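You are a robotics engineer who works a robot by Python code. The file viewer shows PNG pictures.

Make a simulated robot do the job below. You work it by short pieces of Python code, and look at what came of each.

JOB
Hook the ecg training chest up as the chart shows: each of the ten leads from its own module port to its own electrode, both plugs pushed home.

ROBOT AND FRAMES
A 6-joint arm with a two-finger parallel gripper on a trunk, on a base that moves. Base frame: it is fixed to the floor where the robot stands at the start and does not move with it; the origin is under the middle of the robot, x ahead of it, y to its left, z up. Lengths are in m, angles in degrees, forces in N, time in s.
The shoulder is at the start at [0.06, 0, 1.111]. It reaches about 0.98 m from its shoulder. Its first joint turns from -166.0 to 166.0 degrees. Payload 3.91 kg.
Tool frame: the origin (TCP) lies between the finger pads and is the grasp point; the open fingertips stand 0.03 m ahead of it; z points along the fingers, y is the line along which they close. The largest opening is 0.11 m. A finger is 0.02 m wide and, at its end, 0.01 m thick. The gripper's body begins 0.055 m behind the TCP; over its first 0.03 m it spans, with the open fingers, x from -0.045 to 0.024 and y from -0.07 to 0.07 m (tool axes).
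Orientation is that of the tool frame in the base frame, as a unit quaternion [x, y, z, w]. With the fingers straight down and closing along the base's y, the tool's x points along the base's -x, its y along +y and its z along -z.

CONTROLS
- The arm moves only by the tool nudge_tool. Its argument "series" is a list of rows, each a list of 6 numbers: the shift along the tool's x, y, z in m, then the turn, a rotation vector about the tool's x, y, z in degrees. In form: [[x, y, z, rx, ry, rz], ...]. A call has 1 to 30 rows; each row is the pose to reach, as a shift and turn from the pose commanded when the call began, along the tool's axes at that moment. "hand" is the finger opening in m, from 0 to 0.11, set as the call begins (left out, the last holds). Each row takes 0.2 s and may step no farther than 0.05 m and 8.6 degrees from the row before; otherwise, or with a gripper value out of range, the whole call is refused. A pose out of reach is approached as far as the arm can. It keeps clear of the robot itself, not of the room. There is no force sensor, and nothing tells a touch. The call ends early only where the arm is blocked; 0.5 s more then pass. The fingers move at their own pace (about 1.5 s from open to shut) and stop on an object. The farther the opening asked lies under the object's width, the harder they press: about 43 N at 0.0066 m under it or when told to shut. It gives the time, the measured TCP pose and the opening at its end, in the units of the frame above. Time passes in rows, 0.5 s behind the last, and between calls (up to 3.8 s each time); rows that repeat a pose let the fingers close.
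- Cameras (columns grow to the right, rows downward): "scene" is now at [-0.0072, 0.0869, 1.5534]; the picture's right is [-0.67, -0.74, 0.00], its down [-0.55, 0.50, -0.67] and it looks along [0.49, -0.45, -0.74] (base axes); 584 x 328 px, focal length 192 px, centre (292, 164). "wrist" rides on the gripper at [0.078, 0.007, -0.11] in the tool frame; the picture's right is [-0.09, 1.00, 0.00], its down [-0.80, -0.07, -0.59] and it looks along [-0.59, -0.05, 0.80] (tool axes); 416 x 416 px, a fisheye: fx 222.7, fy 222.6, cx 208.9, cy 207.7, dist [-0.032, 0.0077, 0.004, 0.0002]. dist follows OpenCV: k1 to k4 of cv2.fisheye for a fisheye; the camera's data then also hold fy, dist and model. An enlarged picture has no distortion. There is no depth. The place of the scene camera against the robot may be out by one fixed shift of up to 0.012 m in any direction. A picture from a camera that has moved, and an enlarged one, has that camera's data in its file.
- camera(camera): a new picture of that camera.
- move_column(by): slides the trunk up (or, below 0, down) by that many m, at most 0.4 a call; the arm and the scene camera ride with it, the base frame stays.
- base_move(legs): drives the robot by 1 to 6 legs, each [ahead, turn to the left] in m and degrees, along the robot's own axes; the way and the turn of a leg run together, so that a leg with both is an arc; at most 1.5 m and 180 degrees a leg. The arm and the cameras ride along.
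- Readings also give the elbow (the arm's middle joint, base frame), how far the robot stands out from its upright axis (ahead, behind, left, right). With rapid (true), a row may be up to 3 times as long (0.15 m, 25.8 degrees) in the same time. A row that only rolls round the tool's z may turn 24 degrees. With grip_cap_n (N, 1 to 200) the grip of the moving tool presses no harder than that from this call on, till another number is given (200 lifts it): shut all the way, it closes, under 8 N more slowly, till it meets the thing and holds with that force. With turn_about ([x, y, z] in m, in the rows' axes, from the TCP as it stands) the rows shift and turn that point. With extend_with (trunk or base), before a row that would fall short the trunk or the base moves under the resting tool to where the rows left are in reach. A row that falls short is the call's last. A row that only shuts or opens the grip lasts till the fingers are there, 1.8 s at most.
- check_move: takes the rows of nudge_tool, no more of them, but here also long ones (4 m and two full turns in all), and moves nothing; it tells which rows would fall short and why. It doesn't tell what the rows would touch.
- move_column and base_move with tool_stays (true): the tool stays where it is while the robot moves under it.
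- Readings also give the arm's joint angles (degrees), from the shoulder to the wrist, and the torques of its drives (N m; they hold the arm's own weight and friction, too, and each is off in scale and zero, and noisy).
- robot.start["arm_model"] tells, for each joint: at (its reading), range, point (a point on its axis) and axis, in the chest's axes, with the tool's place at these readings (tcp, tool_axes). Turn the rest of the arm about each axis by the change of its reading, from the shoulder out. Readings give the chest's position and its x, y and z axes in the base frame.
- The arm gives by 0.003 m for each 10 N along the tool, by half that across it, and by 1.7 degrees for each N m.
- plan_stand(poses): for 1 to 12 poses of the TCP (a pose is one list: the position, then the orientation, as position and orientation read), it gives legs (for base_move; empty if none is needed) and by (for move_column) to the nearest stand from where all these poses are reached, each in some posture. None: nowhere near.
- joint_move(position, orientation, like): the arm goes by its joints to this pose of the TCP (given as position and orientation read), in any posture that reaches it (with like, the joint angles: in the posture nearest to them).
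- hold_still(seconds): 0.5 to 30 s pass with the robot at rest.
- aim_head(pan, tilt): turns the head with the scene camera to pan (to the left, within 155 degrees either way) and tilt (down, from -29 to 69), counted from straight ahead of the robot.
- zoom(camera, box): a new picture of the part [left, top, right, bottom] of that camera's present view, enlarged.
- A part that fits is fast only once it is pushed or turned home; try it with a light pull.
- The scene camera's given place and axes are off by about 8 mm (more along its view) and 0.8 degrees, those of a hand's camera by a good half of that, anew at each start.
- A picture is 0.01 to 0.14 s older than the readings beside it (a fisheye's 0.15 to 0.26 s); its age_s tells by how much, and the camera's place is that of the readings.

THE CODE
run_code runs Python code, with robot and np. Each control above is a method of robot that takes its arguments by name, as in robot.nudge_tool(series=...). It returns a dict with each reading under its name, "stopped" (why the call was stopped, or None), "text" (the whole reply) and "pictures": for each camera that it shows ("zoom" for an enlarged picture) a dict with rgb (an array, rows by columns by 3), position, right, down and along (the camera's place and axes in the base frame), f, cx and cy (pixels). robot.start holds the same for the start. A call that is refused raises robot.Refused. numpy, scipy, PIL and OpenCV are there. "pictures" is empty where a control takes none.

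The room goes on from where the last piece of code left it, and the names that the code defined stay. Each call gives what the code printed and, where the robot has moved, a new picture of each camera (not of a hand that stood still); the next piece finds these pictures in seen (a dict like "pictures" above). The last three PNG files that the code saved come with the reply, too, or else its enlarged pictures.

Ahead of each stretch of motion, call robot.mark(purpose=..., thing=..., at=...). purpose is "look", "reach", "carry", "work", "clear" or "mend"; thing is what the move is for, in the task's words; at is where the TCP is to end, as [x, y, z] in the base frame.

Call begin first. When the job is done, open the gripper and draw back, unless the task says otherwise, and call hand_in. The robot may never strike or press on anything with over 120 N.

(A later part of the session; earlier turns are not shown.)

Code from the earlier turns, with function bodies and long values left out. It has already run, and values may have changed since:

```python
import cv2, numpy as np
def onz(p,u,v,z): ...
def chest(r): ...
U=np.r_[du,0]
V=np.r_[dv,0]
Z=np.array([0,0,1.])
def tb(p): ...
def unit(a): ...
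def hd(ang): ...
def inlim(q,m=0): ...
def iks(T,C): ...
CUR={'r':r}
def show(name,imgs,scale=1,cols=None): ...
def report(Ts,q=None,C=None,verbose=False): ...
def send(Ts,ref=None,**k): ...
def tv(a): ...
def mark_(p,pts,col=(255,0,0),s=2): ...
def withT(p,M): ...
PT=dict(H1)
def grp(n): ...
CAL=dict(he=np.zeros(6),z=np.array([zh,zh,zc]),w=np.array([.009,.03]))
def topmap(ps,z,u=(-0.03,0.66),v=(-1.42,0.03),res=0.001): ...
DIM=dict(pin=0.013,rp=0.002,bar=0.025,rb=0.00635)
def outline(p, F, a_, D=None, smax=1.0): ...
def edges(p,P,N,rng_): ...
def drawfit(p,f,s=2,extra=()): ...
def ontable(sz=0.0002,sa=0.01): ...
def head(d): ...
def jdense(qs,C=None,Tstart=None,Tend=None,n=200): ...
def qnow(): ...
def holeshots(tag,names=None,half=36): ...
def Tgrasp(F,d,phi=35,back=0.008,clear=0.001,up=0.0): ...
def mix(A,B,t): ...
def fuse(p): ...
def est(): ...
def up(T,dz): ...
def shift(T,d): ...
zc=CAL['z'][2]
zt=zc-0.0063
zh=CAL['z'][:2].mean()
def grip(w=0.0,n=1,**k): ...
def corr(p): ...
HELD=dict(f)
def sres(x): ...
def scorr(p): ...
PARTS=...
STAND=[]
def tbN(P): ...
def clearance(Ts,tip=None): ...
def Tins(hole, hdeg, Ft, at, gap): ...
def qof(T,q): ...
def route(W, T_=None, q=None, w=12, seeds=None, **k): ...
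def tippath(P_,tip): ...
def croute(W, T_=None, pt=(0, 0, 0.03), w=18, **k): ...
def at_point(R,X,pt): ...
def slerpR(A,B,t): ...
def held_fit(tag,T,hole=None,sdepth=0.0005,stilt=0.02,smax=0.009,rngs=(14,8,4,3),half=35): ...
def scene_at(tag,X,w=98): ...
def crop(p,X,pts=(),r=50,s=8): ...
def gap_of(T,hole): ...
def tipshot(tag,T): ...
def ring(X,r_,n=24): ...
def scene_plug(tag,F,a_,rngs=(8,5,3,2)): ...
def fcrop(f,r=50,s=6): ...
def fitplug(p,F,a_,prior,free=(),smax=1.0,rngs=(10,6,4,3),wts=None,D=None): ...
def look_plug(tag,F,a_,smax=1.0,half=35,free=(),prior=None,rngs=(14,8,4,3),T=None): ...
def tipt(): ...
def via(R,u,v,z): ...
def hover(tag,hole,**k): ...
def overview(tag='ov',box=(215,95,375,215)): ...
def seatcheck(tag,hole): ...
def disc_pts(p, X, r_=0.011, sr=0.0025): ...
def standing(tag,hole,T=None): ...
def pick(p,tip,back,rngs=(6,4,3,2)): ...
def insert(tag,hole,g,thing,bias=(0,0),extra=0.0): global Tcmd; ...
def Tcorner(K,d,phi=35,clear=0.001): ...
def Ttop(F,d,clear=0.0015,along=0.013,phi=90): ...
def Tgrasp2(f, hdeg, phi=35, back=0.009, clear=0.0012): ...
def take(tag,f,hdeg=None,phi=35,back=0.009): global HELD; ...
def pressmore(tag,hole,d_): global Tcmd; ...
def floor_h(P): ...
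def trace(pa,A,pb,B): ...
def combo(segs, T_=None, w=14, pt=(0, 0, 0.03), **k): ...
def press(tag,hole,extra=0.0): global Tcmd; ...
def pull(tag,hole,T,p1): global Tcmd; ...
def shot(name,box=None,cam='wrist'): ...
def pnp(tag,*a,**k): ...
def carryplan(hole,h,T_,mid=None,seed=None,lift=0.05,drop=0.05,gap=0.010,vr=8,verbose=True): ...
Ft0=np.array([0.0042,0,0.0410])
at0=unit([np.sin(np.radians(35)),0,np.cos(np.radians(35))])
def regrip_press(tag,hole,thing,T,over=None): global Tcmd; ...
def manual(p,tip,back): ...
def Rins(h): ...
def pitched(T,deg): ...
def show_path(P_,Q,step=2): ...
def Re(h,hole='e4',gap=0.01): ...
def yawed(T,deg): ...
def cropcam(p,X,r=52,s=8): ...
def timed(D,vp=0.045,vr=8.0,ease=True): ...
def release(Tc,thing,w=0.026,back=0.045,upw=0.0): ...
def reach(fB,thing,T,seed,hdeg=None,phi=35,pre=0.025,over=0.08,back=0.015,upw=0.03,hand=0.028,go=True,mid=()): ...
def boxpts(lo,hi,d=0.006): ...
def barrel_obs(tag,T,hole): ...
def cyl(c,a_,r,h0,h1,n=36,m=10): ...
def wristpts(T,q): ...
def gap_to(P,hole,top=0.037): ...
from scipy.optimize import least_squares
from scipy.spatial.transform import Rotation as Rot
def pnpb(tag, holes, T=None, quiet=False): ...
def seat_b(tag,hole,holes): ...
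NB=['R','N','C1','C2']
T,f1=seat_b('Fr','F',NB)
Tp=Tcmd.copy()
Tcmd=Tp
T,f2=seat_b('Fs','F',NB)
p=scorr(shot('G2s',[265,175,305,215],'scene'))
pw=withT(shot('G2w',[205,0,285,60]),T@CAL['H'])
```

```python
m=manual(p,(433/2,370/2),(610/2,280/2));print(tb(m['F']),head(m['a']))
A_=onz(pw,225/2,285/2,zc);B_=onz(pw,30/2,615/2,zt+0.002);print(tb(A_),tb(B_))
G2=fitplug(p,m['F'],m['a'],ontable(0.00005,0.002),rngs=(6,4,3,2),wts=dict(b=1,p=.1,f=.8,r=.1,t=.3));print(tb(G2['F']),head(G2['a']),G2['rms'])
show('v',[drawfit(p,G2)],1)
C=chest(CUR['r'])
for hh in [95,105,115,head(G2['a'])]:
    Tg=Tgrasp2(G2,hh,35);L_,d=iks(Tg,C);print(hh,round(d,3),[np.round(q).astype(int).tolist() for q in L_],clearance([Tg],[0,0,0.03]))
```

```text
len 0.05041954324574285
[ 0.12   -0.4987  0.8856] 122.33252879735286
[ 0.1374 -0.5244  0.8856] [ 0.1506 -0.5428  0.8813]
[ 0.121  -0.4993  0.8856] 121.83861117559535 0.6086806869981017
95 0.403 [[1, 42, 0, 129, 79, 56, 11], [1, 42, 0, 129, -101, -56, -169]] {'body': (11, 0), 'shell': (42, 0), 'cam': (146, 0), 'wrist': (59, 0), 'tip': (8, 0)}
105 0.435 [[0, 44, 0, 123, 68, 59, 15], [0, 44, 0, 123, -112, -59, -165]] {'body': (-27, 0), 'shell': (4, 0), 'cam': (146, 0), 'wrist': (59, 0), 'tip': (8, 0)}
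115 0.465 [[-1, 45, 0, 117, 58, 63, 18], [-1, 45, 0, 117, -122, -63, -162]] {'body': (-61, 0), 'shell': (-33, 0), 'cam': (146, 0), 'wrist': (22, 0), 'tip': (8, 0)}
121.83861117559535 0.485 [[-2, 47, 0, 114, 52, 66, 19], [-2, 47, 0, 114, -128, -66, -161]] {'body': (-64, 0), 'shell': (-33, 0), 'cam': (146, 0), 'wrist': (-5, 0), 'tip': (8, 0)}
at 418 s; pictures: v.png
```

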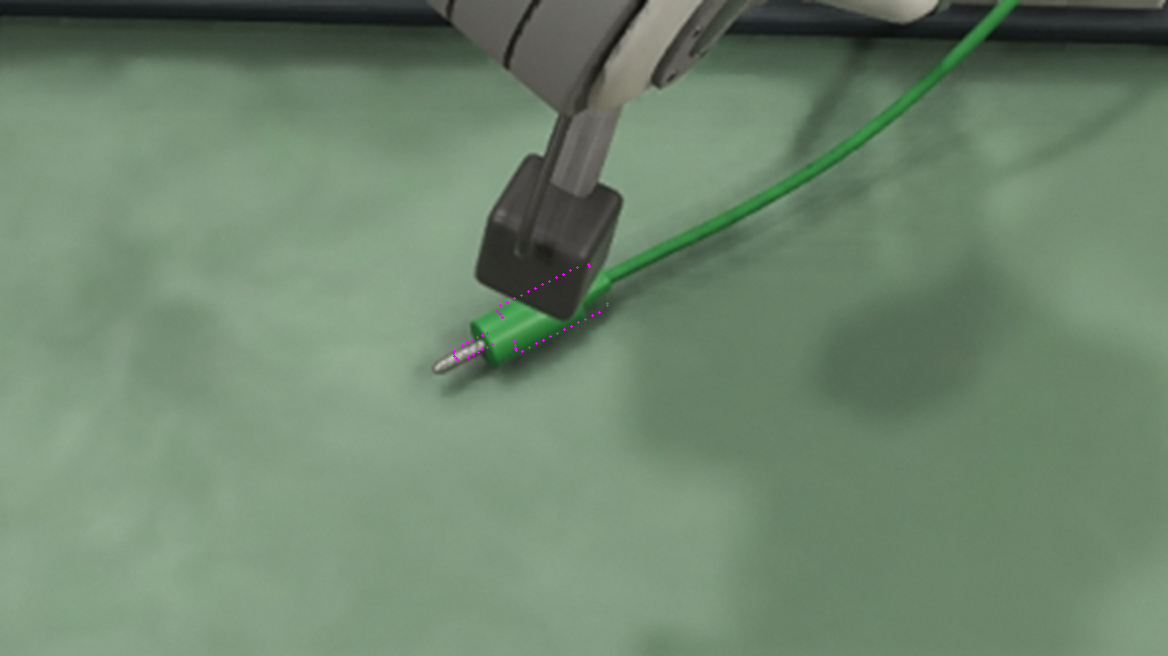

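```python
a_=unit(G2['a']);G2=dict(F=onz(p,433/2,370/2,zc)-DIM['pin']*hd(123),a=hd(123));print(tb(G2['F']),DIM)
Tr=shift(Tcmd,-0.04*Tcmd[:3,2])
for hh in [95,97]:
    Tg=Tgrasp2(G2,hh,35);X=tbN(PARTS['body']@Tg[:3,:3].T+Tg[:3,3]);print(hh,X.min(0),X.max(0))
P_,Q=reach(G2,'green lead F, free plug',Tr,[1,42,0,129,79,56,11],hdeg=95,go=False,back=0.01,upw=0.035,hand=0.034)
for T1,q in list(zip(P_,Q))[::2]:print(tb(T1[:3,3]),np.round([T1[:3,2]@k for k in(U,V,Z)],2),'cam',tb((T1@CAL['H'])[:3,3]),np.round(q).astype(int))
```

```text
[ 0.1173 -0.4941  0.8856] {'pin': 0.0139, 'rp': 0.0016, 'bar': 0.0261, 'rb': 0.00622}
95 [ 0.0608 -0.628   0.8996] [ 0.2058 -0.5519  0.9733]
97 [ 0.0628 -0.63    0.8996] [ 0.2096 -0.5493  0.9733]
23 rows; lim ok True ikerr 0.0000 maxstep [ 4  9  0  5 22  5 17] end [  0  38   0 130  78  57  14]
{'body': (45, 22), 'shell': (70, 22), 'cam': (131, 0), 'wrist': (84, 22), 'tip': (33, 22)}
[ 0.1877 -0.5594  1.0106] [ 0.67 -0.22 -0.71] cam [ 0.0553 -0.5077  1.0297] [ -31   19    0  137 -102   33  145]
[ 0.1804 -0.5465  1.0314] [ 0.5  -0.38 -0.78] cam [ 0.0658 -0.4669  1.0648] [-34  18   0 128 -65  41 118]
[ 0.1781 -0.5368  1.0314] [ 0.27 -0.46 -0.84] cam [ 0.0893 -0.4362  1.0822] [-33  22   0 118 -43  51 104]
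[ 0.1766 -0.5302  1.031 ] [ 0.03 -0.44 -0.9 ] cam [ 0.1186 -0.4195  1.1014] [-30  26   0 110 -27  60  94]
[ 0.1746 -0.5269  1.03  ] [-0.2  -0.32 -0.93] cam [ 0.1491 -0.4183  1.1203] [-26  29   0 104 -12  67  87]
[ 0.171 -0.526  1.028] [-0.36 -0.12 -0.92] cam [ 0.1752 -0.4326  1.1368] [-21  30   0 102   1  70  81]
[ 0.1651 -0.5268  1.0251] [-0.44  0.12 -0.89] cam [ 0.1914 -0.4597  1.1491] [-15  30   0 104  15  70  74]
[ 0.1565 -0.5281  1.0213] [-0.43  0.38 -0.82] cam [ 0.1937 -0.4944  1.1557] [-10  29   0 109  29  67  64]
[ 0.1455 -0.5286  1.0168] [-0.32  0.6  -0.73] cam [ 0.1803 -0.53    1.156 ] [ -5  28   0 117  45  63  51]
[ 0.1327 -0.5277  1.0103] [-0.15  0.77 -0.62] cam [ 0.1524 -0.5601  1.1486] [ -1  26   0 127  64  60  34]
[ 0.1278 -0.5269  0.9442] [-0.07  0.82 -0.57] cam [ 0.1395 -0.5688  1.0808] [  0  36   0 130  77  57  17]
[ 0.1278 -0.5269  0.9299] [-0.07  0.82 -0.57] cam [ 0.1395 -0.5688  1.0666] [  0  38   0 130  78  57  14]
at 418 s; pictures: none, as the robot has not moved
```

```python
Tr=release(Tcmd,'green lead F, plug in module port F',w=0.02,back=0.04)
P_,Q=reach(G2,'green lead F, free plug',Tr,[1,42,0,129,79,56,11],hdeg=95,back=0.01,upw=0.035,hand=0.034)
f=look_plug('G2p',G2['F'],G2['a'],rngs=(30,20,14,8,4,3));show('v',[drawfit(f['p'],f)])
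```

```text
t 419.0 tcp [ 0.1915 -0.5609  0.9904] err mm [ 0.4 -0.4  1.1] deg 0.49 open 0.0205 q [-30.0, 22.1, 0.0, 136.9, -108.4, 34.2, 151.2] stopped None
23 rows; lim ok True ikerr 0.0000 maxstep [ 3  5  0  5 22  5 17] end [  0  38   0 130  78  57  14]
{'body': (45, 22), 'shell': (70, 22), 'cam': (131, 0), 'wrist': (84, 22), 'tip': (33, 22)}
t 424.1 tcp [ 0.1276 -0.5268  0.9305] err mm [-0.2  0.   0.6] deg 0.50 open 0.0343 q [0.4, 38.2, 0.0, 129.6, 77.3, 56.9, 14.6] stopped None
G2p pnp {} discs {} med 0.00 shift [0. 0. 0.] [0. 0. 0.]
G2p F [ 0.1163 -0.4944  0.8856] head 123.5 az -0.000 rms 0.94 {'t': 0.25, 'f': 0.01, 'b': -1.14, 'r': 0.6, 'p': -0.14} {} in tool [-17.6194  -8.3989  53.3752] [ 0.506  -0.4683  0.7244] corner 26.9
at 424 s; pictures: scene, wrist, v.png
```

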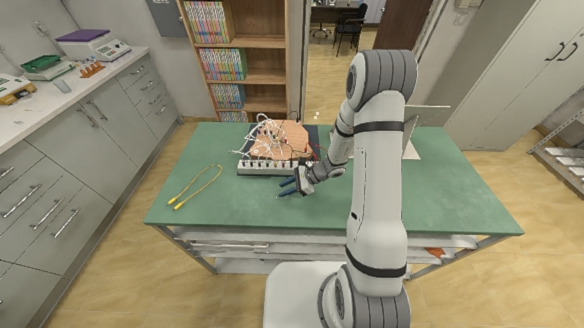

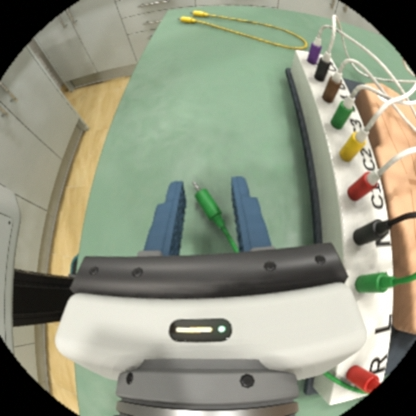

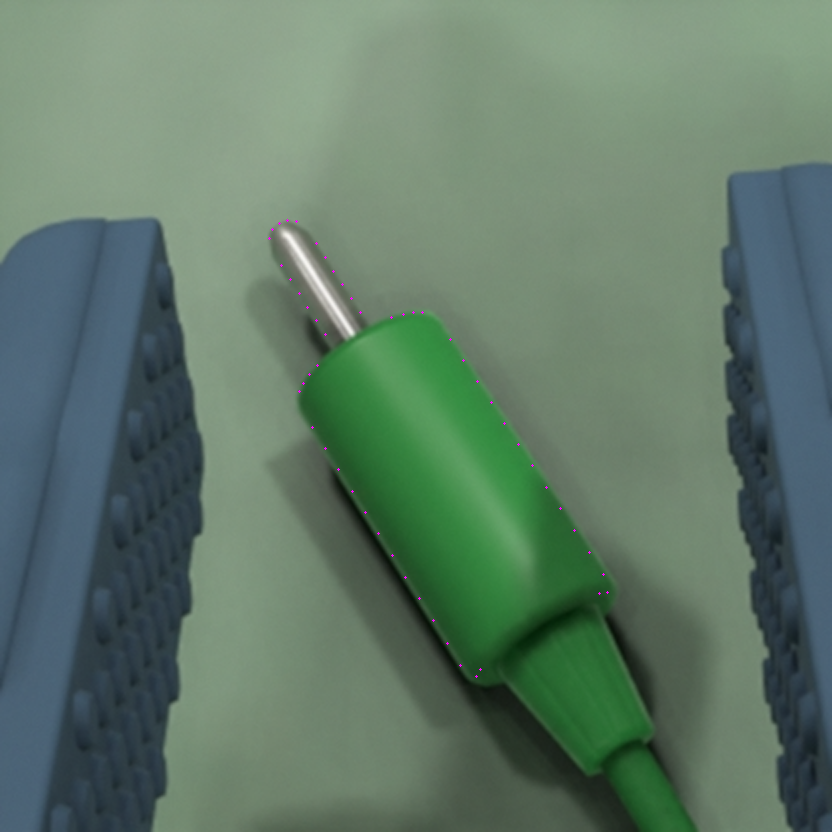

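```python
T=pnpb('G2q',['N','C1','C2','C3','C4','C5','C6'])
print(tb(T[:3,3]),tb(est()[:3,3]))
f=look_plug('G2q',f['F'],f['a'],T=T,rngs=(14,8,4,3));show('v',[drawfit(f['p'],f)])
```

```text
G2q pnp {} discs {} med 0.00 shift [0. 0. 0.] [0. 0. 0.]
G2q barrels {'N': np.float64(0.04), 'C1': np.float64(0.05), 'C2': np.float64(0.13), 'C3': np.float64(0.1), 'C4': np.float64(0.07), 'C5': np.float64(0.09), 'C6': np.float64(0.07)} shift [ 0.56 -0.02 -0.08] [ 0.02 -0.02 -0.11]
[ 0.1286 -0.5271  0.9306] [ 0.1279 -0.5271  0.9306]
G2q F [ 0.1171 -0.4943  0.8856] head 123.3 az -0.000 rms 0.94 {'t': 0.13, 'f': 0.0, 'b': -1.16, 'r': -0.25, 'p': 0.01} {} in tool [-17.5812  -8.3994  53.333 ] [ 0.5059 -0.468   0.7246] corner 26.9
at 424 s; pictures: v.png
```

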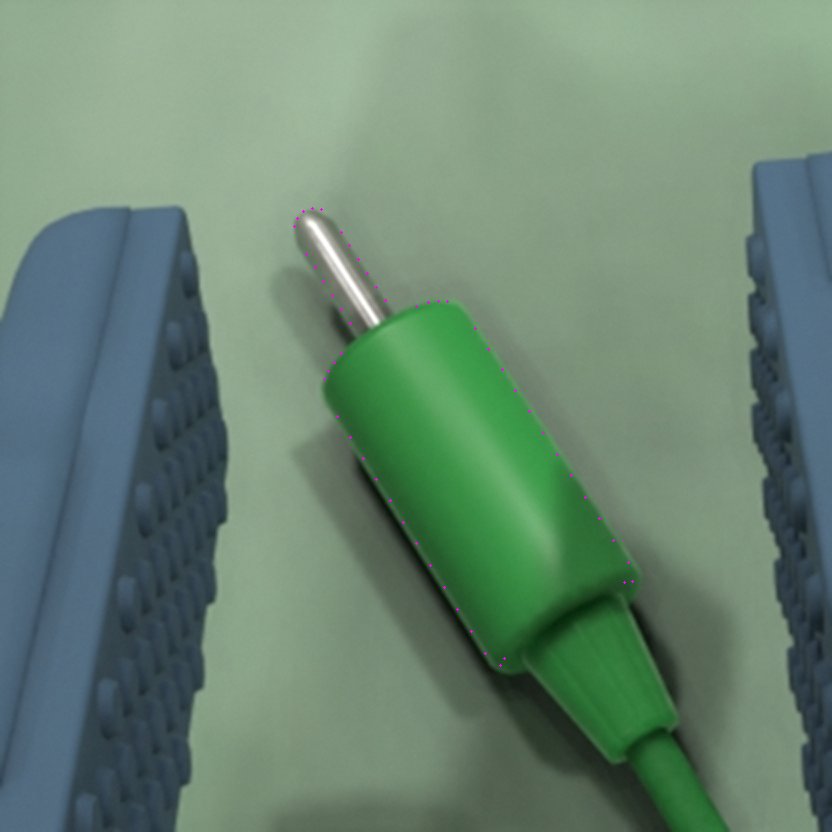

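```python
g=take('G2t',f,hdeg=96);show('v',[drawfit(g['p'],g)]);print(Ft0*1000,at0)
```

```text
t 425.2 tcp [ 0.1274 -0.5278  0.9042] err mm [-0.5 -0.8 -0.7] deg 0.48 open 0.0342 q [0.6, 42.1, 0.0, 128.8, 79.2, 56.4, 10.9] stopped None
t 426.2 open 0.0111 tcp [ 0.1275 -0.5282  0.9043] None
G2t pnp {'L': 0.0, 'eL': 0.2} discs {'eL': 29} med 0.55 shift [ 0.4  0.7 -0.2] [-0.01 -0.    0.01]
G2t F [ 0.1243 -0.4879  0.8856] head 95.5 az -0.000 rms 0.72 {'p': 0.83, 'f': 0.07, 'b': -0.68, 't': 0.21} {} in tool [ 7.1499 -0.5705 44.9488] [ 0.5756 -0.0004  0.8177] corner 1.9
[ 4.2  0.  41. ] [0.5736 0.     0.8192]
at 426 s; pictures: scene, wrist, v.png
```

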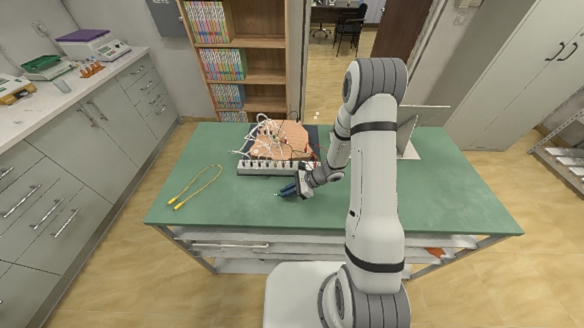

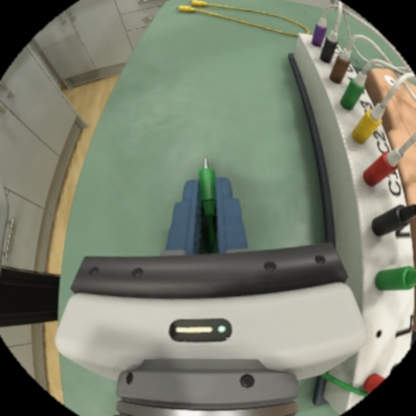

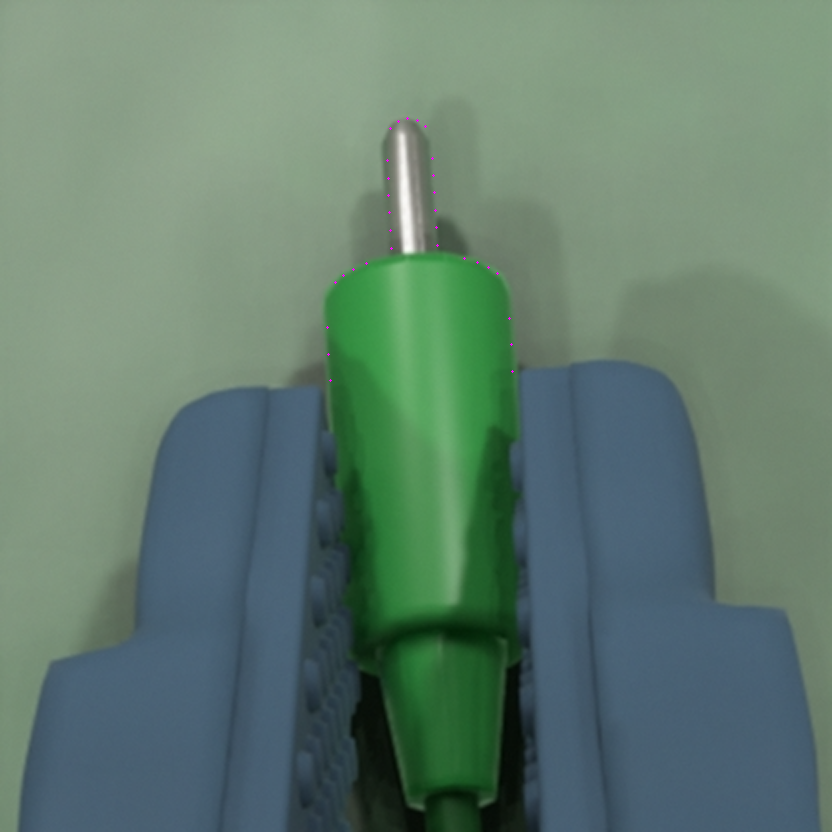

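```python
T=g['T'];p=g['p']
pr=lambda F,a_:np.array([(F[2]-zc)/0.001,a_[2]/0.1,a_@T[:3,1]/0.005])
f2=fitplug(p,g['F'],g['a'],pr,rngs=(12,8,4,3),wts=dict(b=1,p=.3,f=1,r=1,t=.3));Ti=np.linalg.inv(T)
print((Ti@np.r_[f2['F'],1])[:3]*1000,Ti[:3,:3]@f2['a'],f2['F'][2]-zc,f2['a'][2],f2['rms'],f2['res'])
sp=scene_at('G2u',g['F']-0.015*g['a'])
show('v',[drawfit(p,f2)]);show('v2',[mark_(sp,[g['F'],g['F']+DIM['pin']*g['a'],g['F']-DIM['bar']*g['a']],s=2)])
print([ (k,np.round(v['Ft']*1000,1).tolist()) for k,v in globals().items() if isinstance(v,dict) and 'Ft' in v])
```

```text
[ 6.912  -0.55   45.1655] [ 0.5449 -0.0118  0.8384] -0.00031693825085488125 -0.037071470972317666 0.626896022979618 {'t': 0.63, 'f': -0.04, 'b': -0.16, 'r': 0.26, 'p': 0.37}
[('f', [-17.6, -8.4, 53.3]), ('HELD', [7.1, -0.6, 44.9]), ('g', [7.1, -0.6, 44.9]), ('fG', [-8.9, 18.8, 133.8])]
at 426 s; pictures: v.png, v2.png
```

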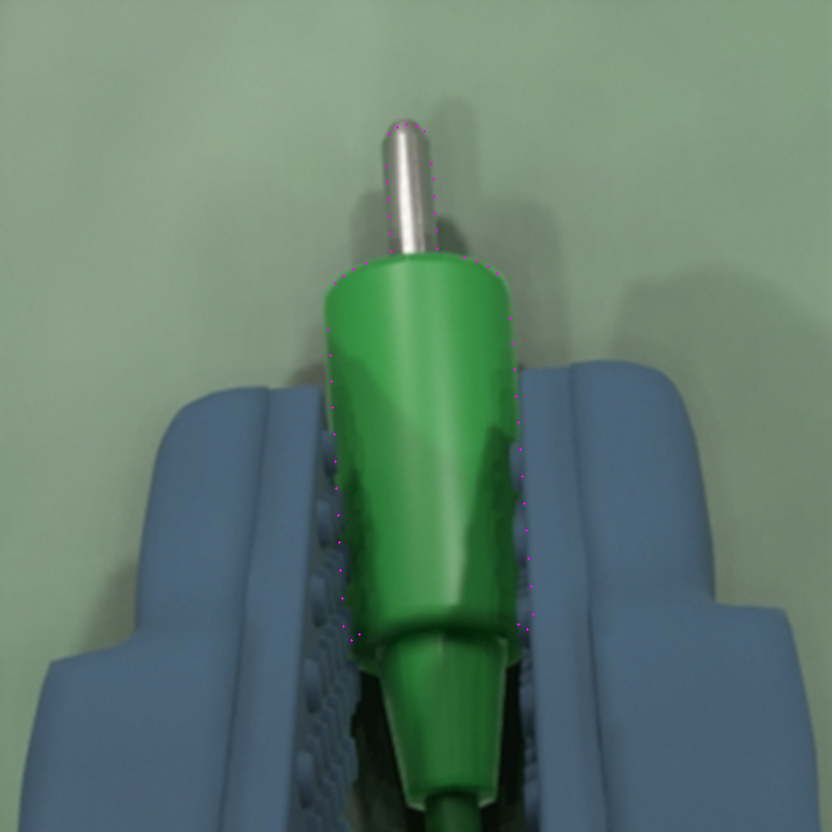

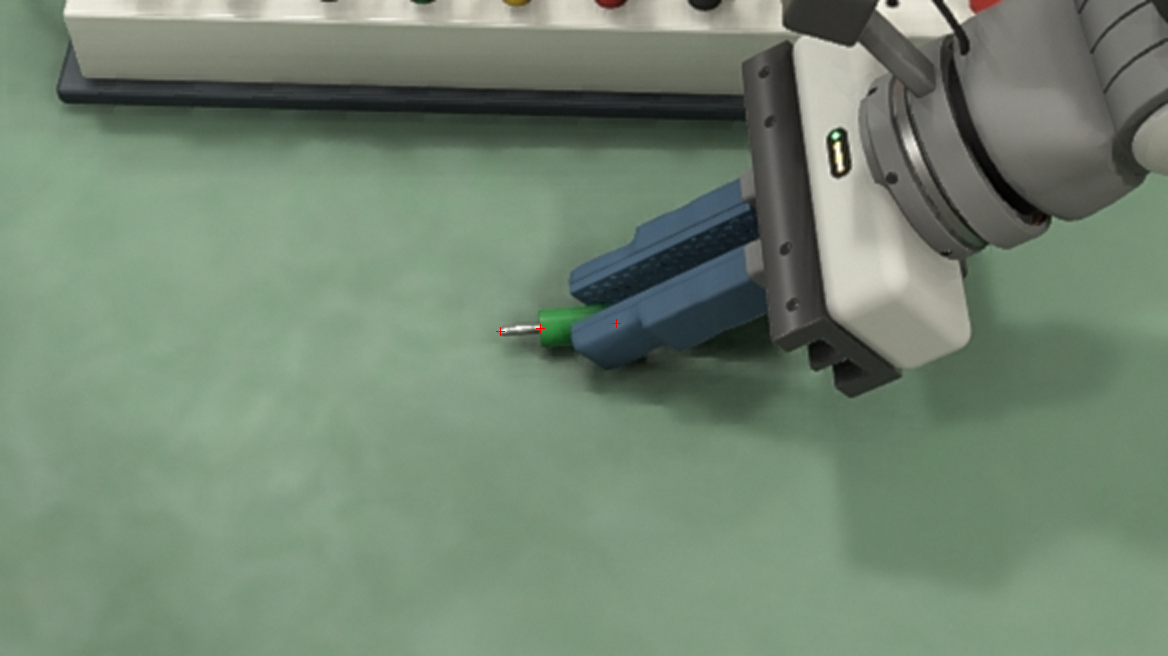

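```python
HELD['Ft']=np.array([7.05,-0.55,45.05])/1000;HELD['at']=unit(np.array([0.565,0,0.825]))
ps=scorr(shot('eF_o',[225,112,335,182],'scene'));show('v',[mark_(ps,[PT['eF'],PT['eN'],PT['eL']],s=2)])
C=chest(CUR['r'])
for h in [-45,-30,-15,0,15,30,45,60,75,90,120,150,180]:
    T1=Re(h,'eF',-DIM['pin']);L_,d=iks(T1,C);c_=(T1@CAL['H'])[:3,3]
    print(h,round(d,3),[np.round(q).astype(int).tolist() for q in L_],'cam',tb(c_),{k:v[0] for k,v in clearance([T1]).items()})
```

```text
-45 0.804 [] cam [ 0.4523 -0.3039  1.0123] {'body': 36, 'shell': 58, 'cam': 104, 'wrist': 82}
-30 0.772 [[-25, 79, 0, 19, -31, 65, 66], [-25, 87, 0, 3, -30, 72, 62]] cam [ 0.4258 -0.3348  1.0123] {'body': 36, 'shell': 58, 'cam': 104, 'wrist': 80}
-15 0.745 [[-24, 68, 0, 42, -30, 47, 57], [-24, 68, 0, 42, 150, -47, -123]] cam [ 0.4081 -0.3715  1.0123] {'body': 57, 'shell': 58, 'cam': 66, 'wrist': 70}
0 0.726 [[-21, 63, 0, 51, -22, 35, 38], [-21, 63, 0, 51, 158, -35, -142]] cam [ 0.4006 -0.4116  1.0123] {'body': 73, 'shell': 58, 'cam': 66, 'wrist': 70}
15 0.718 [[-19, 61, 0, 55, -6, 29, 9], [-19, 61, 0, 55, 174, -29, -171]] cam [ 0.4037 -0.4522  1.0123] {'body': 44, 'shell': 58, 'cam': 34, 'wrist': 93}
30 0.72 [[-16, 62, 0, 54, 14, 31, -23], [-16, 62, 0, 54, -166, -31, 157]] cam [ 0.4172 -0.4907  1.0123] {'body': 36, 'shell': 58, 'cam': 39, 'wrist': 95}
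45 0.733 [[-13, 65, 0, 49, 27, 39, -47], [-13, 65, 0, 49, -153, -39, 133]] cam [ 0.4402 -0.5243  1.0123] {'body': 39, 'shell': 58, 'cam': 66, 'wrist': 107}
60 0.755 [[-11, 70, 0, 36, 32, 53, -62], [-11, 71, 0, 36, -148, -53, 118]] cam [ 0.4711 -0.5509  1.0123] {'body': 36, 'shell': 71, 'cam': 66, 'wrist': 107}
75 0.784 [] cam [ 0.5078 -0.5685  1.0123] {'body': 73, 'shell': 95, 'cam': 66, 'wrist': 107}
90 0.818 [] cam [ 0.5479 -0.576   1.0123] {'body': 73, 'shell': 95, 'cam': 29, 'wrist': 93}
120 0.887 [] cam [ 0.627  -0.5594  1.0123] {'body': 73, 'shell': 95, 'cam': 112, 'wrist': 123}
150 0.946 [] cam [ 0.6872 -0.5055  1.0123] {'body': 73, 'shell': 108, 'cam': 693, 'wrist': 155}
180 0.981 [] cam [ 0.7124 -0.4287  1.0123] {'body': 102, 'shell': 149, 'cam': 693, 'wrist': 160}
at 426 s; pictures: v.png
```

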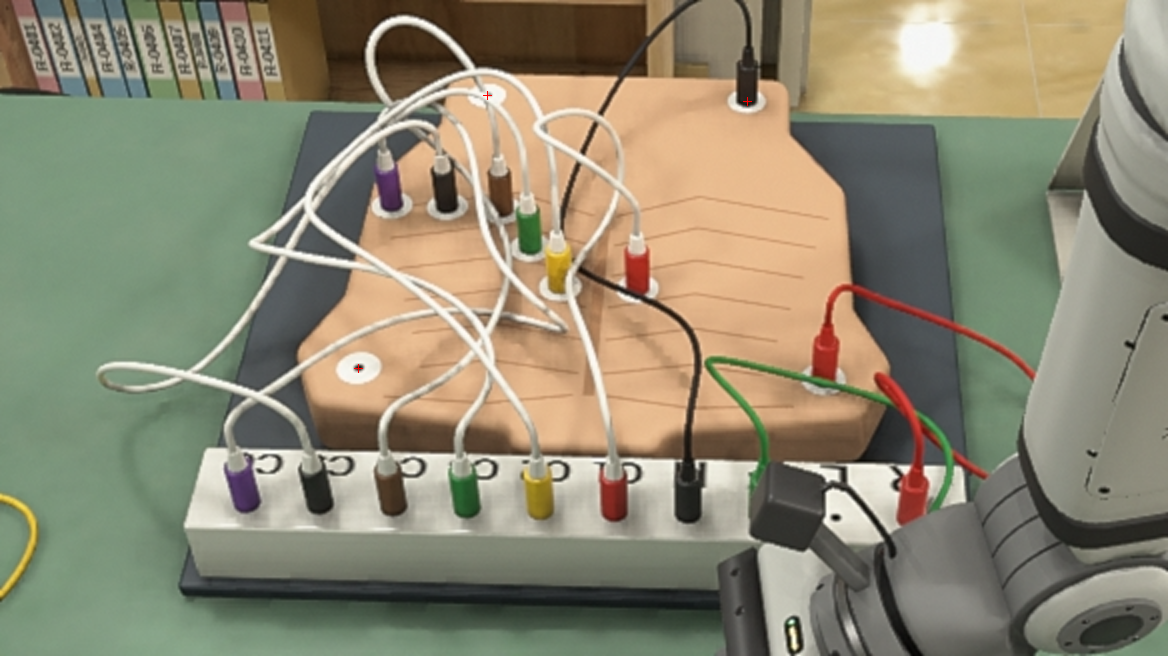

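```python
py=scorr(shot('Y_o',[150,158,240,218],'scene'));show('v',[py],2)
pw=withT(shot('G2v',[290,250,416,416]),g['T']@CAL['H']);show('v2',[pw],2)
```

```text
at 426 s; pictures: v.png, v2.png
```

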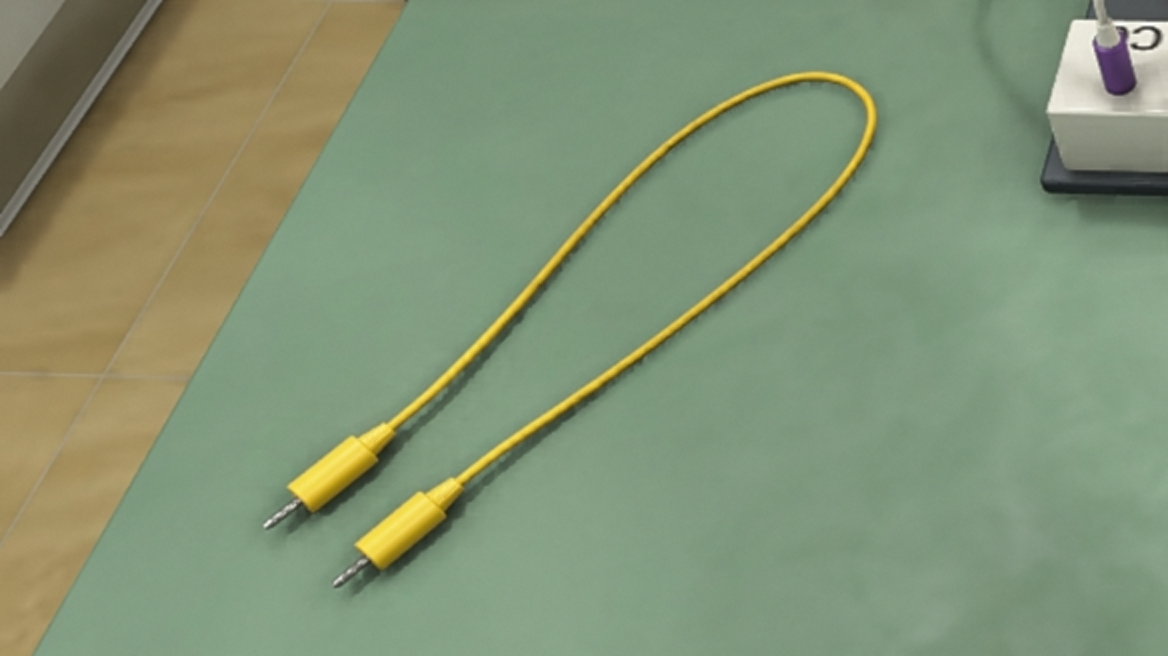

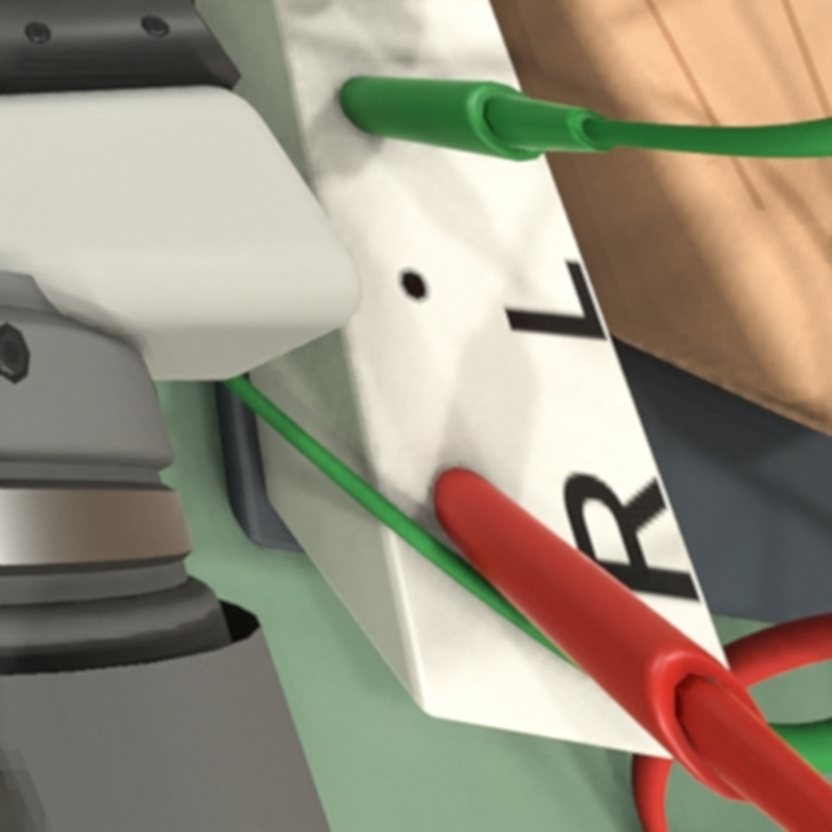

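```python
px=[(390,427),(440,385),(500,323),(560,255),(620,190),(680,135),(740,98),(800,77),(840,79),(866,97),(873,120),(862,152),(830,195),(770,250),(700,307),(620,367),(540,422),(460,482)]
X=np.array([onz(py,x/2,y/2,zt+0.002) for x,y in px]);print('cable',np.linalg.norm(np.diff(X,axis=0),axis=1).sum())
Y1=pick(py,(265/2,527/2),(368/2,448/2));Y2=pick(py,(334/2,586/2),(435/2,504/2))
for y in(Y1,Y2):print(tb(y['F']),head(y['a']),y['rms'])
YC=X
show('v',[drawfit(py,Y1),drawfit(py,Y2)],0.8)
```

```text
cable 0.46430943052067086
[ 0.0744 -0.0658  0.8856] 146.20390207014393 0.2888286455516133
[ 0.052  -0.0998  0.8856] 146.4459431321837 0.26139181715125204
at 426 s; pictures: v.png
```

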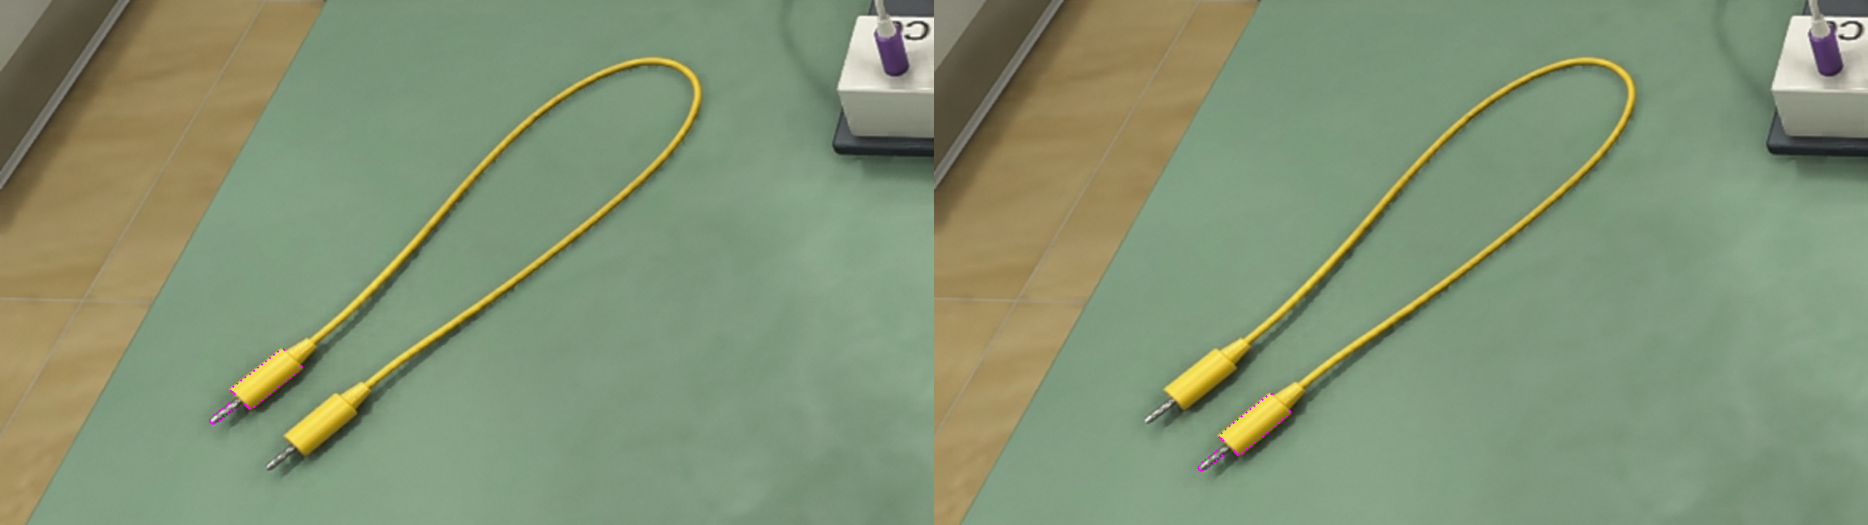

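```python
T_=g['T'];C=chest(CUR['r']);Th=Re(40,'eF',0.011)
for w in [(0.16,-0.66,1.10),(0.30,-0.68,1.20),(0.38,-0.62,1.20),(0.50,-0.48,1.09),(0.556,-0.421,0.99)]:
    for h in (10,40,60):
        T1=via(Re(h,'eF'),*w);L_,d=iks(T1,C);print(w,h,round(d,3),[np.round(q).astype(int).tolist() for q in L_])
```

```text
(0.16, -0.66, 1.1) 10 0.34 [[-2, -11, 0, 139, 12, 18, -16], [-2, -11, 0, 139, -168, -18, 164]]
(0.16, -0.66, 1.1) 40 0.367 [[10, -6, 0, 135, 46, 36, -83], [10, -6, 0, 135, -134, -36, 97]]
(0.16, -0.66, 1.1) 60 0.402 [[14, 0, 0, 129, 45, 50, -102], [14, 0, 0, 129, -135, -50, 78]]
(0.3, -0.68, 1.2) 10 0.512 [[2, 3, 0, 109, 10, 35, -17], [2, 3, 0, 109, -170, -35, 163]]
(0.3, -0.68, 1.2) 40 0.54 [[10, 7, 0, 103, 33, 50, -65], [10, 7, 0, 103, -147, -50, 114]]
(0.3, -0.68, 1.2) 60 0.574 [[13, 13, 0, 96, 36, 64, -85], [13, 13, 0, 96, -144, -64, 95]]
(0.38, -0.62, 1.2) 10 0.581 [[-5, 14, 0, 94, 3, 38, -5], [-5, 14, 0, 94, -177, -38, 175]]
(0.38, -0.62, 1.2) 40 0.604 [[2, 18, 0, 89, 29, 50, -55], [2, 18, 0, 89, -151, -50, 125]]
(0.38, -0.62, 1.2) 60 0.636 [[5, 23, 0, 81, 34, 64, -76], [5, 23, 0, 81, -146, -64, 104]]
(0.5, -0.48, 1.09) 10 0.673 [[-16, 40, 0, 70, -8, 36, 13], [-16, 40, 0, 70, 172, -36, -167]]
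(0.5, -0.48, 1.09) 40 0.685 [[-10, 42, 0, 67, 23, 43, -41], [-10, 42, 0, 67, -157, -43, 139]]
(0.5, -0.48, 1.09) 60 0.714 [[-7, 47, 0, 57, 32, 57, -64], [-7, 47, 0, 57, -148, -57, 116]]
(0.556, -0.421, 0.99) 10 0.724 [[-20, 58, 0, 53, -10, 36, 18], [-20, 58, 0, 53, 170, -36, -162]]
(0.556, -0.421, 0.99) 40 0.732 [[-14, 59, 0, 49, 21, 42, -36], [-14, 59, 0, 49, -159, -42, 144]]
(0.556, -0.421, 0.99) 60 0.759 [[-11, 67, 0, 33, 29, 58, -58], [-11, 67, 0, 33, -151, -58, 122]]
at 426 s; pictures: none, as the robot has not moved
```

```python
R40=Re(40,'eF');W0=up(shift(T_,tv([0.0,-0.025,0])),0.08)
W2=via(R40,0.29,-0.69,1.17);W3=via(R40,0.38,-0.62,1.20)
P_,T_=combo([('c',[W0]),('j',W2,np.array([10,7,0,103,33,50,-65.])),('c',[W3])],T_,w=22);Q=report(P_);show_path(P_,Q,2);print(clearance(P_,tipt()))
```

```text
24 rows; lim ok True ikerr 0.0000 maxstep [4 6 0 7 5 2 6] end [  2  18   0  89  29  50 -55]
0 [ 0.1243 -0.4946  0.9068] [-0.1   1.   -0.01] [  2  39   0 129  76  57  14]
2 [ 0.1328 -0.5226  0.9774] [-0.17  0.98 -0.05] [  5  28   0 129  67  60  18]
4 [ 0.1492 -0.541   0.9998] [-0.29  0.95 -0.14] [  6  24   0 127  62  59   9]
6 [ 0.166  -0.5599  1.0219] [-0.38  0.88 -0.27] [  7  21   0 124  58  58   0]
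8 [ 0.1834 -0.5791  1.0438] [-0.43  0.8  -0.42] [  8  18   0 122  54  58 -10]
10 [ 0.2014 -0.5987  1.0658] [-0.45  0.69 -0.57] [  9  15   0 119  50  57 -21]
12 [ 0.2202 -0.6186  1.088 ] [-0.41  0.56 -0.72] [ 10  13   0 116  47  55 -31]
14 [ 0.2396 -0.6389  1.1107] [-0.34  0.41 -0.85] [ 10  11   0 114  43  54 -42]
16 [ 0.2596 -0.6594  1.134 ] [-0.22  0.24 -0.94] [ 11   9   0 111  40  51 -54]
18 [ 0.2804 -0.6798  1.1582] [-0.08  0.08 -0.99] [ 11   8   0 109  37  49 -65]
20 [ 0.3431 -0.6487  1.1877] [-0. -0. -1.] [  5  13   0  97  32  48 -61]
22 [ 0.379  -0.6208  1.1997] [ 0. -0. -1.] [  2  18   0  89  29  50 -55]
23 [ 0.38 -0.62  1.2 ] [ 0.  0. -1.] [  2  18   0  89  29  50 -55]
{'body': (34, 0), 'shell': (65, 0), 'cam': (168, 0), 'wrist': (81, 0), 'tip': (27, 0)}
at 426 s; pictures: none, as the robot has not moved
```

```python
T_=g['T'];W0=up(shift(T_,tv([0.0,-0.04,0])),0.10)
W2=via(R40,0.28,-0.705,1.16);W3=via(R40,0.39,-0.60,1.20)
P_,T_=combo([('c',[W0]),('j',W2,np.array([10,7,0,103,33,50,-65.])),('c',[W3])],T_,w=22);Q=report(P_);print(clearance(P_,tipt()))
assert all(inlim(q,1) for q in Q)
robot.mark(purpose='carry',thing='green lead F, free plug to electrode F',at=Th[:3,3].tolist())
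send(P_,T_)
T=pnp('Fw',add=False)
ps=scorr(shot('eF_o2',[235,95,345,185],'scene'));show('v',[ps],2)
```

```text
26 rows; lim ok True ikerr 0.0000 maxstep [4 6 0 7 5 2 6] end [  0  19   0  87  28  49 -52]
{'body': (32, 0), 'shell': (64, 0), 'cam': (167, 0), 'wrist': (80, 0), 'tip': (26, 0)}
t 431.9 tcp [ 0.3712 -0.6093  1.2377] err mm [-3.4  2.9 -3.5] deg 0.35 open 0.0111 q [-0.2, 19.1, 0.0, 87.5, 28.2, 48.8, -52.8] stopped None
Fw pnp {} discs {} med 0.00 shift [0. 0. 0.] [0. 0. 0.]
at 432 s; pictures: scene, wrist, v.png
```

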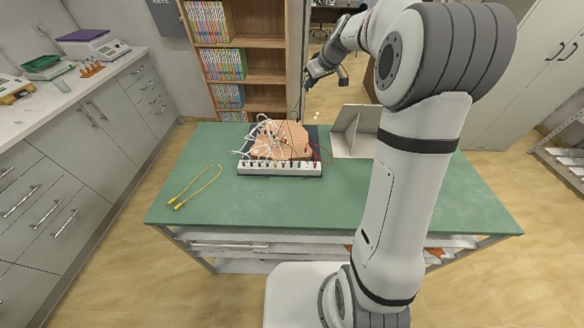

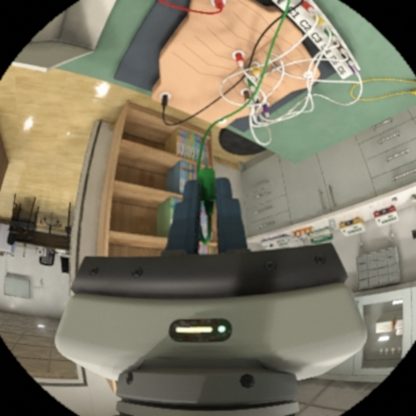

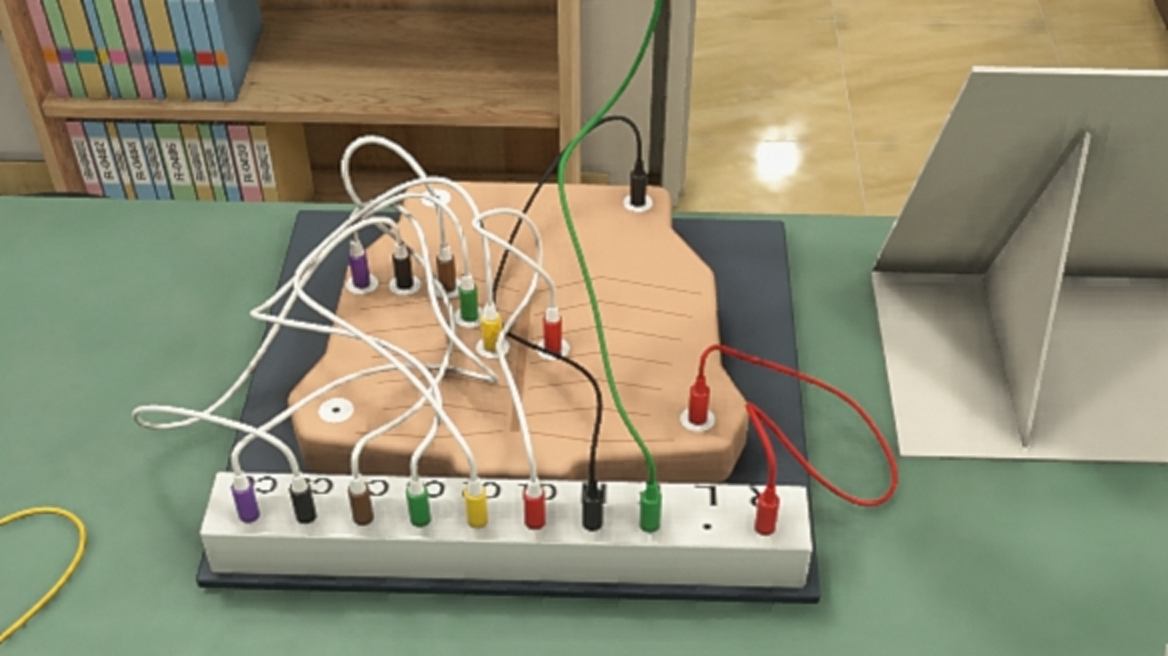

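```python
pw=withT(shot('Fw_z',[150,20,330,160]),T@CAL['H']);show('v',[mark_(pw,[PT[k] for k in ['eF','eN','e1','e2','e4','e6']],s=3)])
p2=withT(shot('Fw_p',[165,130,255,260]),T@CAL['H']);show('v2',[p2],2)
```

```text
at 432 s; pictures: v.png, v2.png
```

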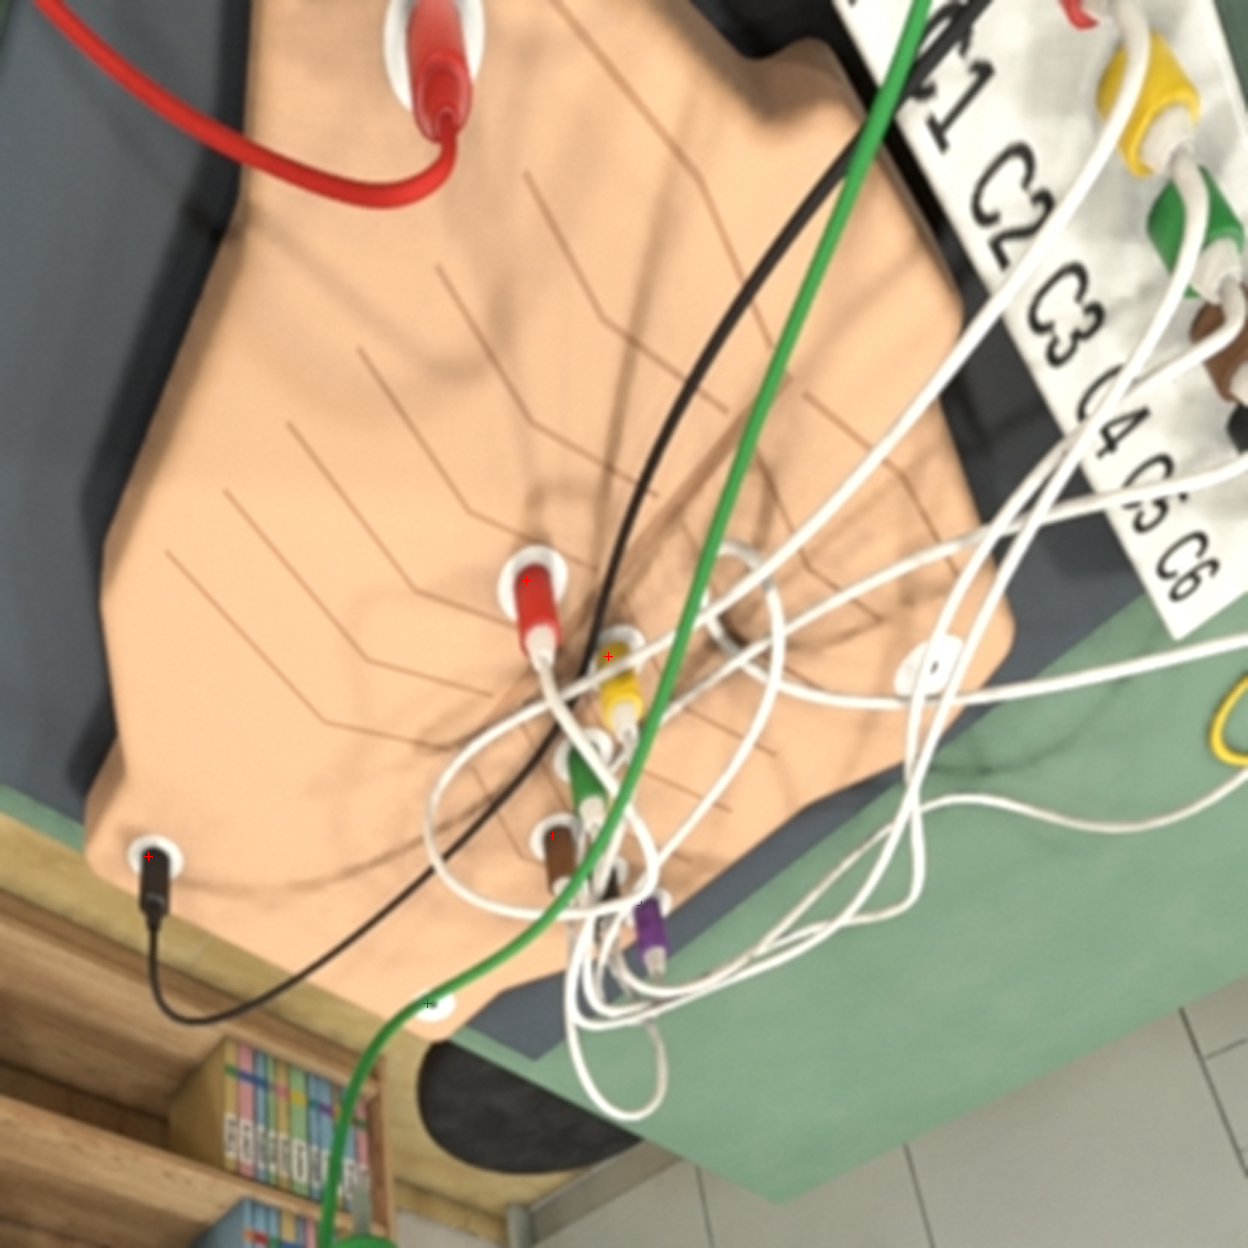

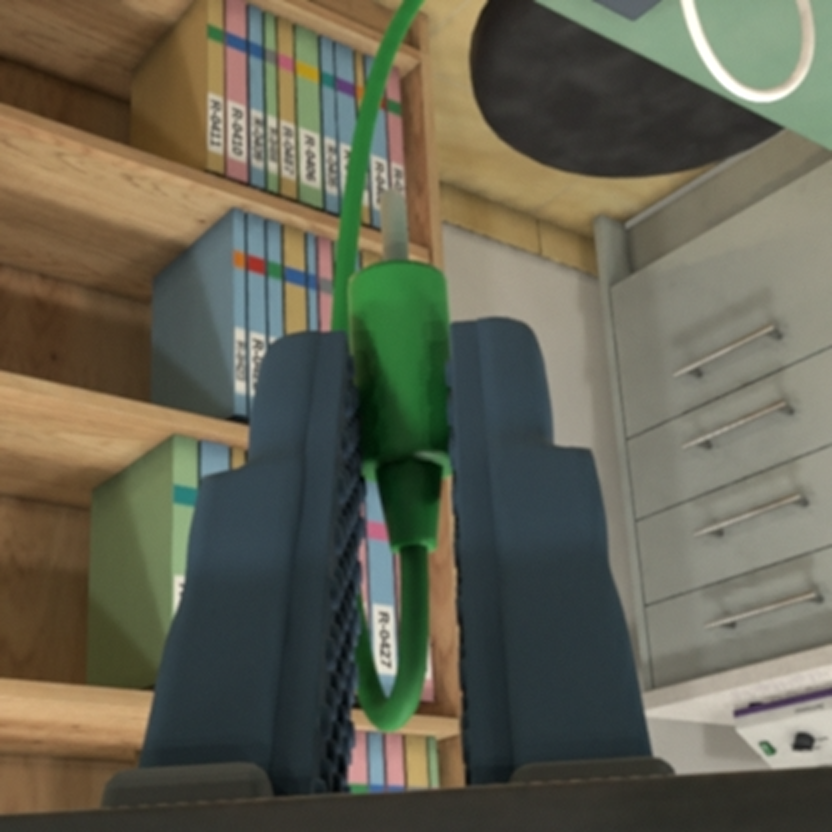

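```python
# scene picture was shown at 2x, wrist picture at 3x
A=[(552/2,305/2),(535/2,262/2),(500/2,240/2),(477/2,222/2),(505/2,210/2),(533/2,225/2),(541/2,255/2),(525/2,295/2),(503/2,330/2)]
B=[(x/3,y/3) for x,y in [(545,660),(560,715),(610,785),(650,850),(645,895),(580,915),(490,910),(440,870),(430,810),(470,750),(550,705),(660,645),(780,560),(900,430)]]
print('C1');XC=trace(ps,A,pw,B)
A=[(640/2,150/2),(625/2,120/2),(590/2,128/2),(545/2,175/2),(510/2,245/2),(497/2,300/2)]
B=[(x/3,y/3) for x,y in [(153,920),(153,970),(175,1015),(230,1015),(330,955),(440,860),(540,750),(590,660),(620,540)]]
print('N');XN=trace(ps,A,pw,B)
A=[(358/2,215/2),(345/2,170/2),(370/2,138/2),(405/2,152/2),(432/2,190/2)]
B=[(x/3,y/3) for x,y in [(645,1020),(665,1070),(650,1110),(620,1115),(585,1070),(570,1000),(572,930)]]
print('C4');X4=trace(ps,A,pw,B)
for h in (35,45,55):
    T1=Re(h,'eF',-DIM['pin']);X=tbN(PARTS['cam']@T1[:3,:3].T+T1[:3,3]);Xb=tbN(PARTS['body']@T1[:3,:3].T+T1[:3,3]);print(h,X.min(0)-[0,0,zh],X.max(0)-[0,0,zh],'body',Xb.min(0)-[0,0,zh],Xb.max(0)-[0,0,zh])
```

```text
C1
(276.0, 152.5) [ 0.3222 -0.5168  0.0973] 0.0
(267.5, 131.0) [ 0.4589 -0.4987  0.0194] 0.0
(250.0, 120.0) [ 0.3886 -0.4824  0.0922] 0.0
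(238.5, 111.0) [ 0.4462 -0.4623  0.0621] 0.0
(252.5, 105.0) [ 0.3865 -0.4867  0.1162] 0.0
(266.5, 112.5) [ 0.3775 -0.5038  0.1123] 0.0
(270.5, 127.5) [ 0.3841 -0.5076  0.0846] 0.0
(262.5, 147.5) [ 0.4426 -0.4921  0.0037] 0.0
(251.5, 165.0) [ 0.3826 -0.4815  0.0244] 0.0
N
(320.0, 75.0) [ 0.5483 -0.5703  0.05  ] 0.0001
(312.5, 60.0) [ 0.5554 -0.5592  0.0698] 0.0001
(295.0, 64.0) [ 0.5566 -0.5346  0.062 ] 0.0
(272.5, 87.5) [ 0.5399 -0.5026  0.0336] 0.0001
(255.0, 122.5) [ 0.4797 -0.4803  0.0175] 0.0001
(248.5, 150.0) [ 0.4322 -0.4736  0.0079] 0.0002
C4
(179.0, 107.5) [ 0.5074 -0.3711  0.0203] 0.0002
(172.5, 85.0) [ 0.4629 -0.3767  0.0897] 0.0001
(185.0, 69.0) [ 0.4681 -0.3948  0.1106] 0.0
(202.5, 76.0) [ 0.4699 -0.416   0.0992] 0.0
(216.0, 95.0) [ 0.4611 -0.4324  0.0763] 0.0001
35 [ 0.3981 -0.527   0.0658] [ 0.4414 -0.4838  0.1095] body [ 0.4444 -0.5272  0.073 ] [ 0.5852 -0.3702  0.1367]
45 [ 0.4155 -0.5495  0.0658] [ 0.4581 -0.5057  0.1095] body [ 0.4447 -0.5311  0.073 ] [ 0.596  -0.3799  0.1367]
55 [ 0.4362 -0.5685  0.0658] [ 0.4792 -0.5249  0.1095] body [ 0.4485 -0.5316  0.073 ] [ 0.6056 -0.3908  0.1367]
at 432 s; pictures: none, as the robot has not moved
```

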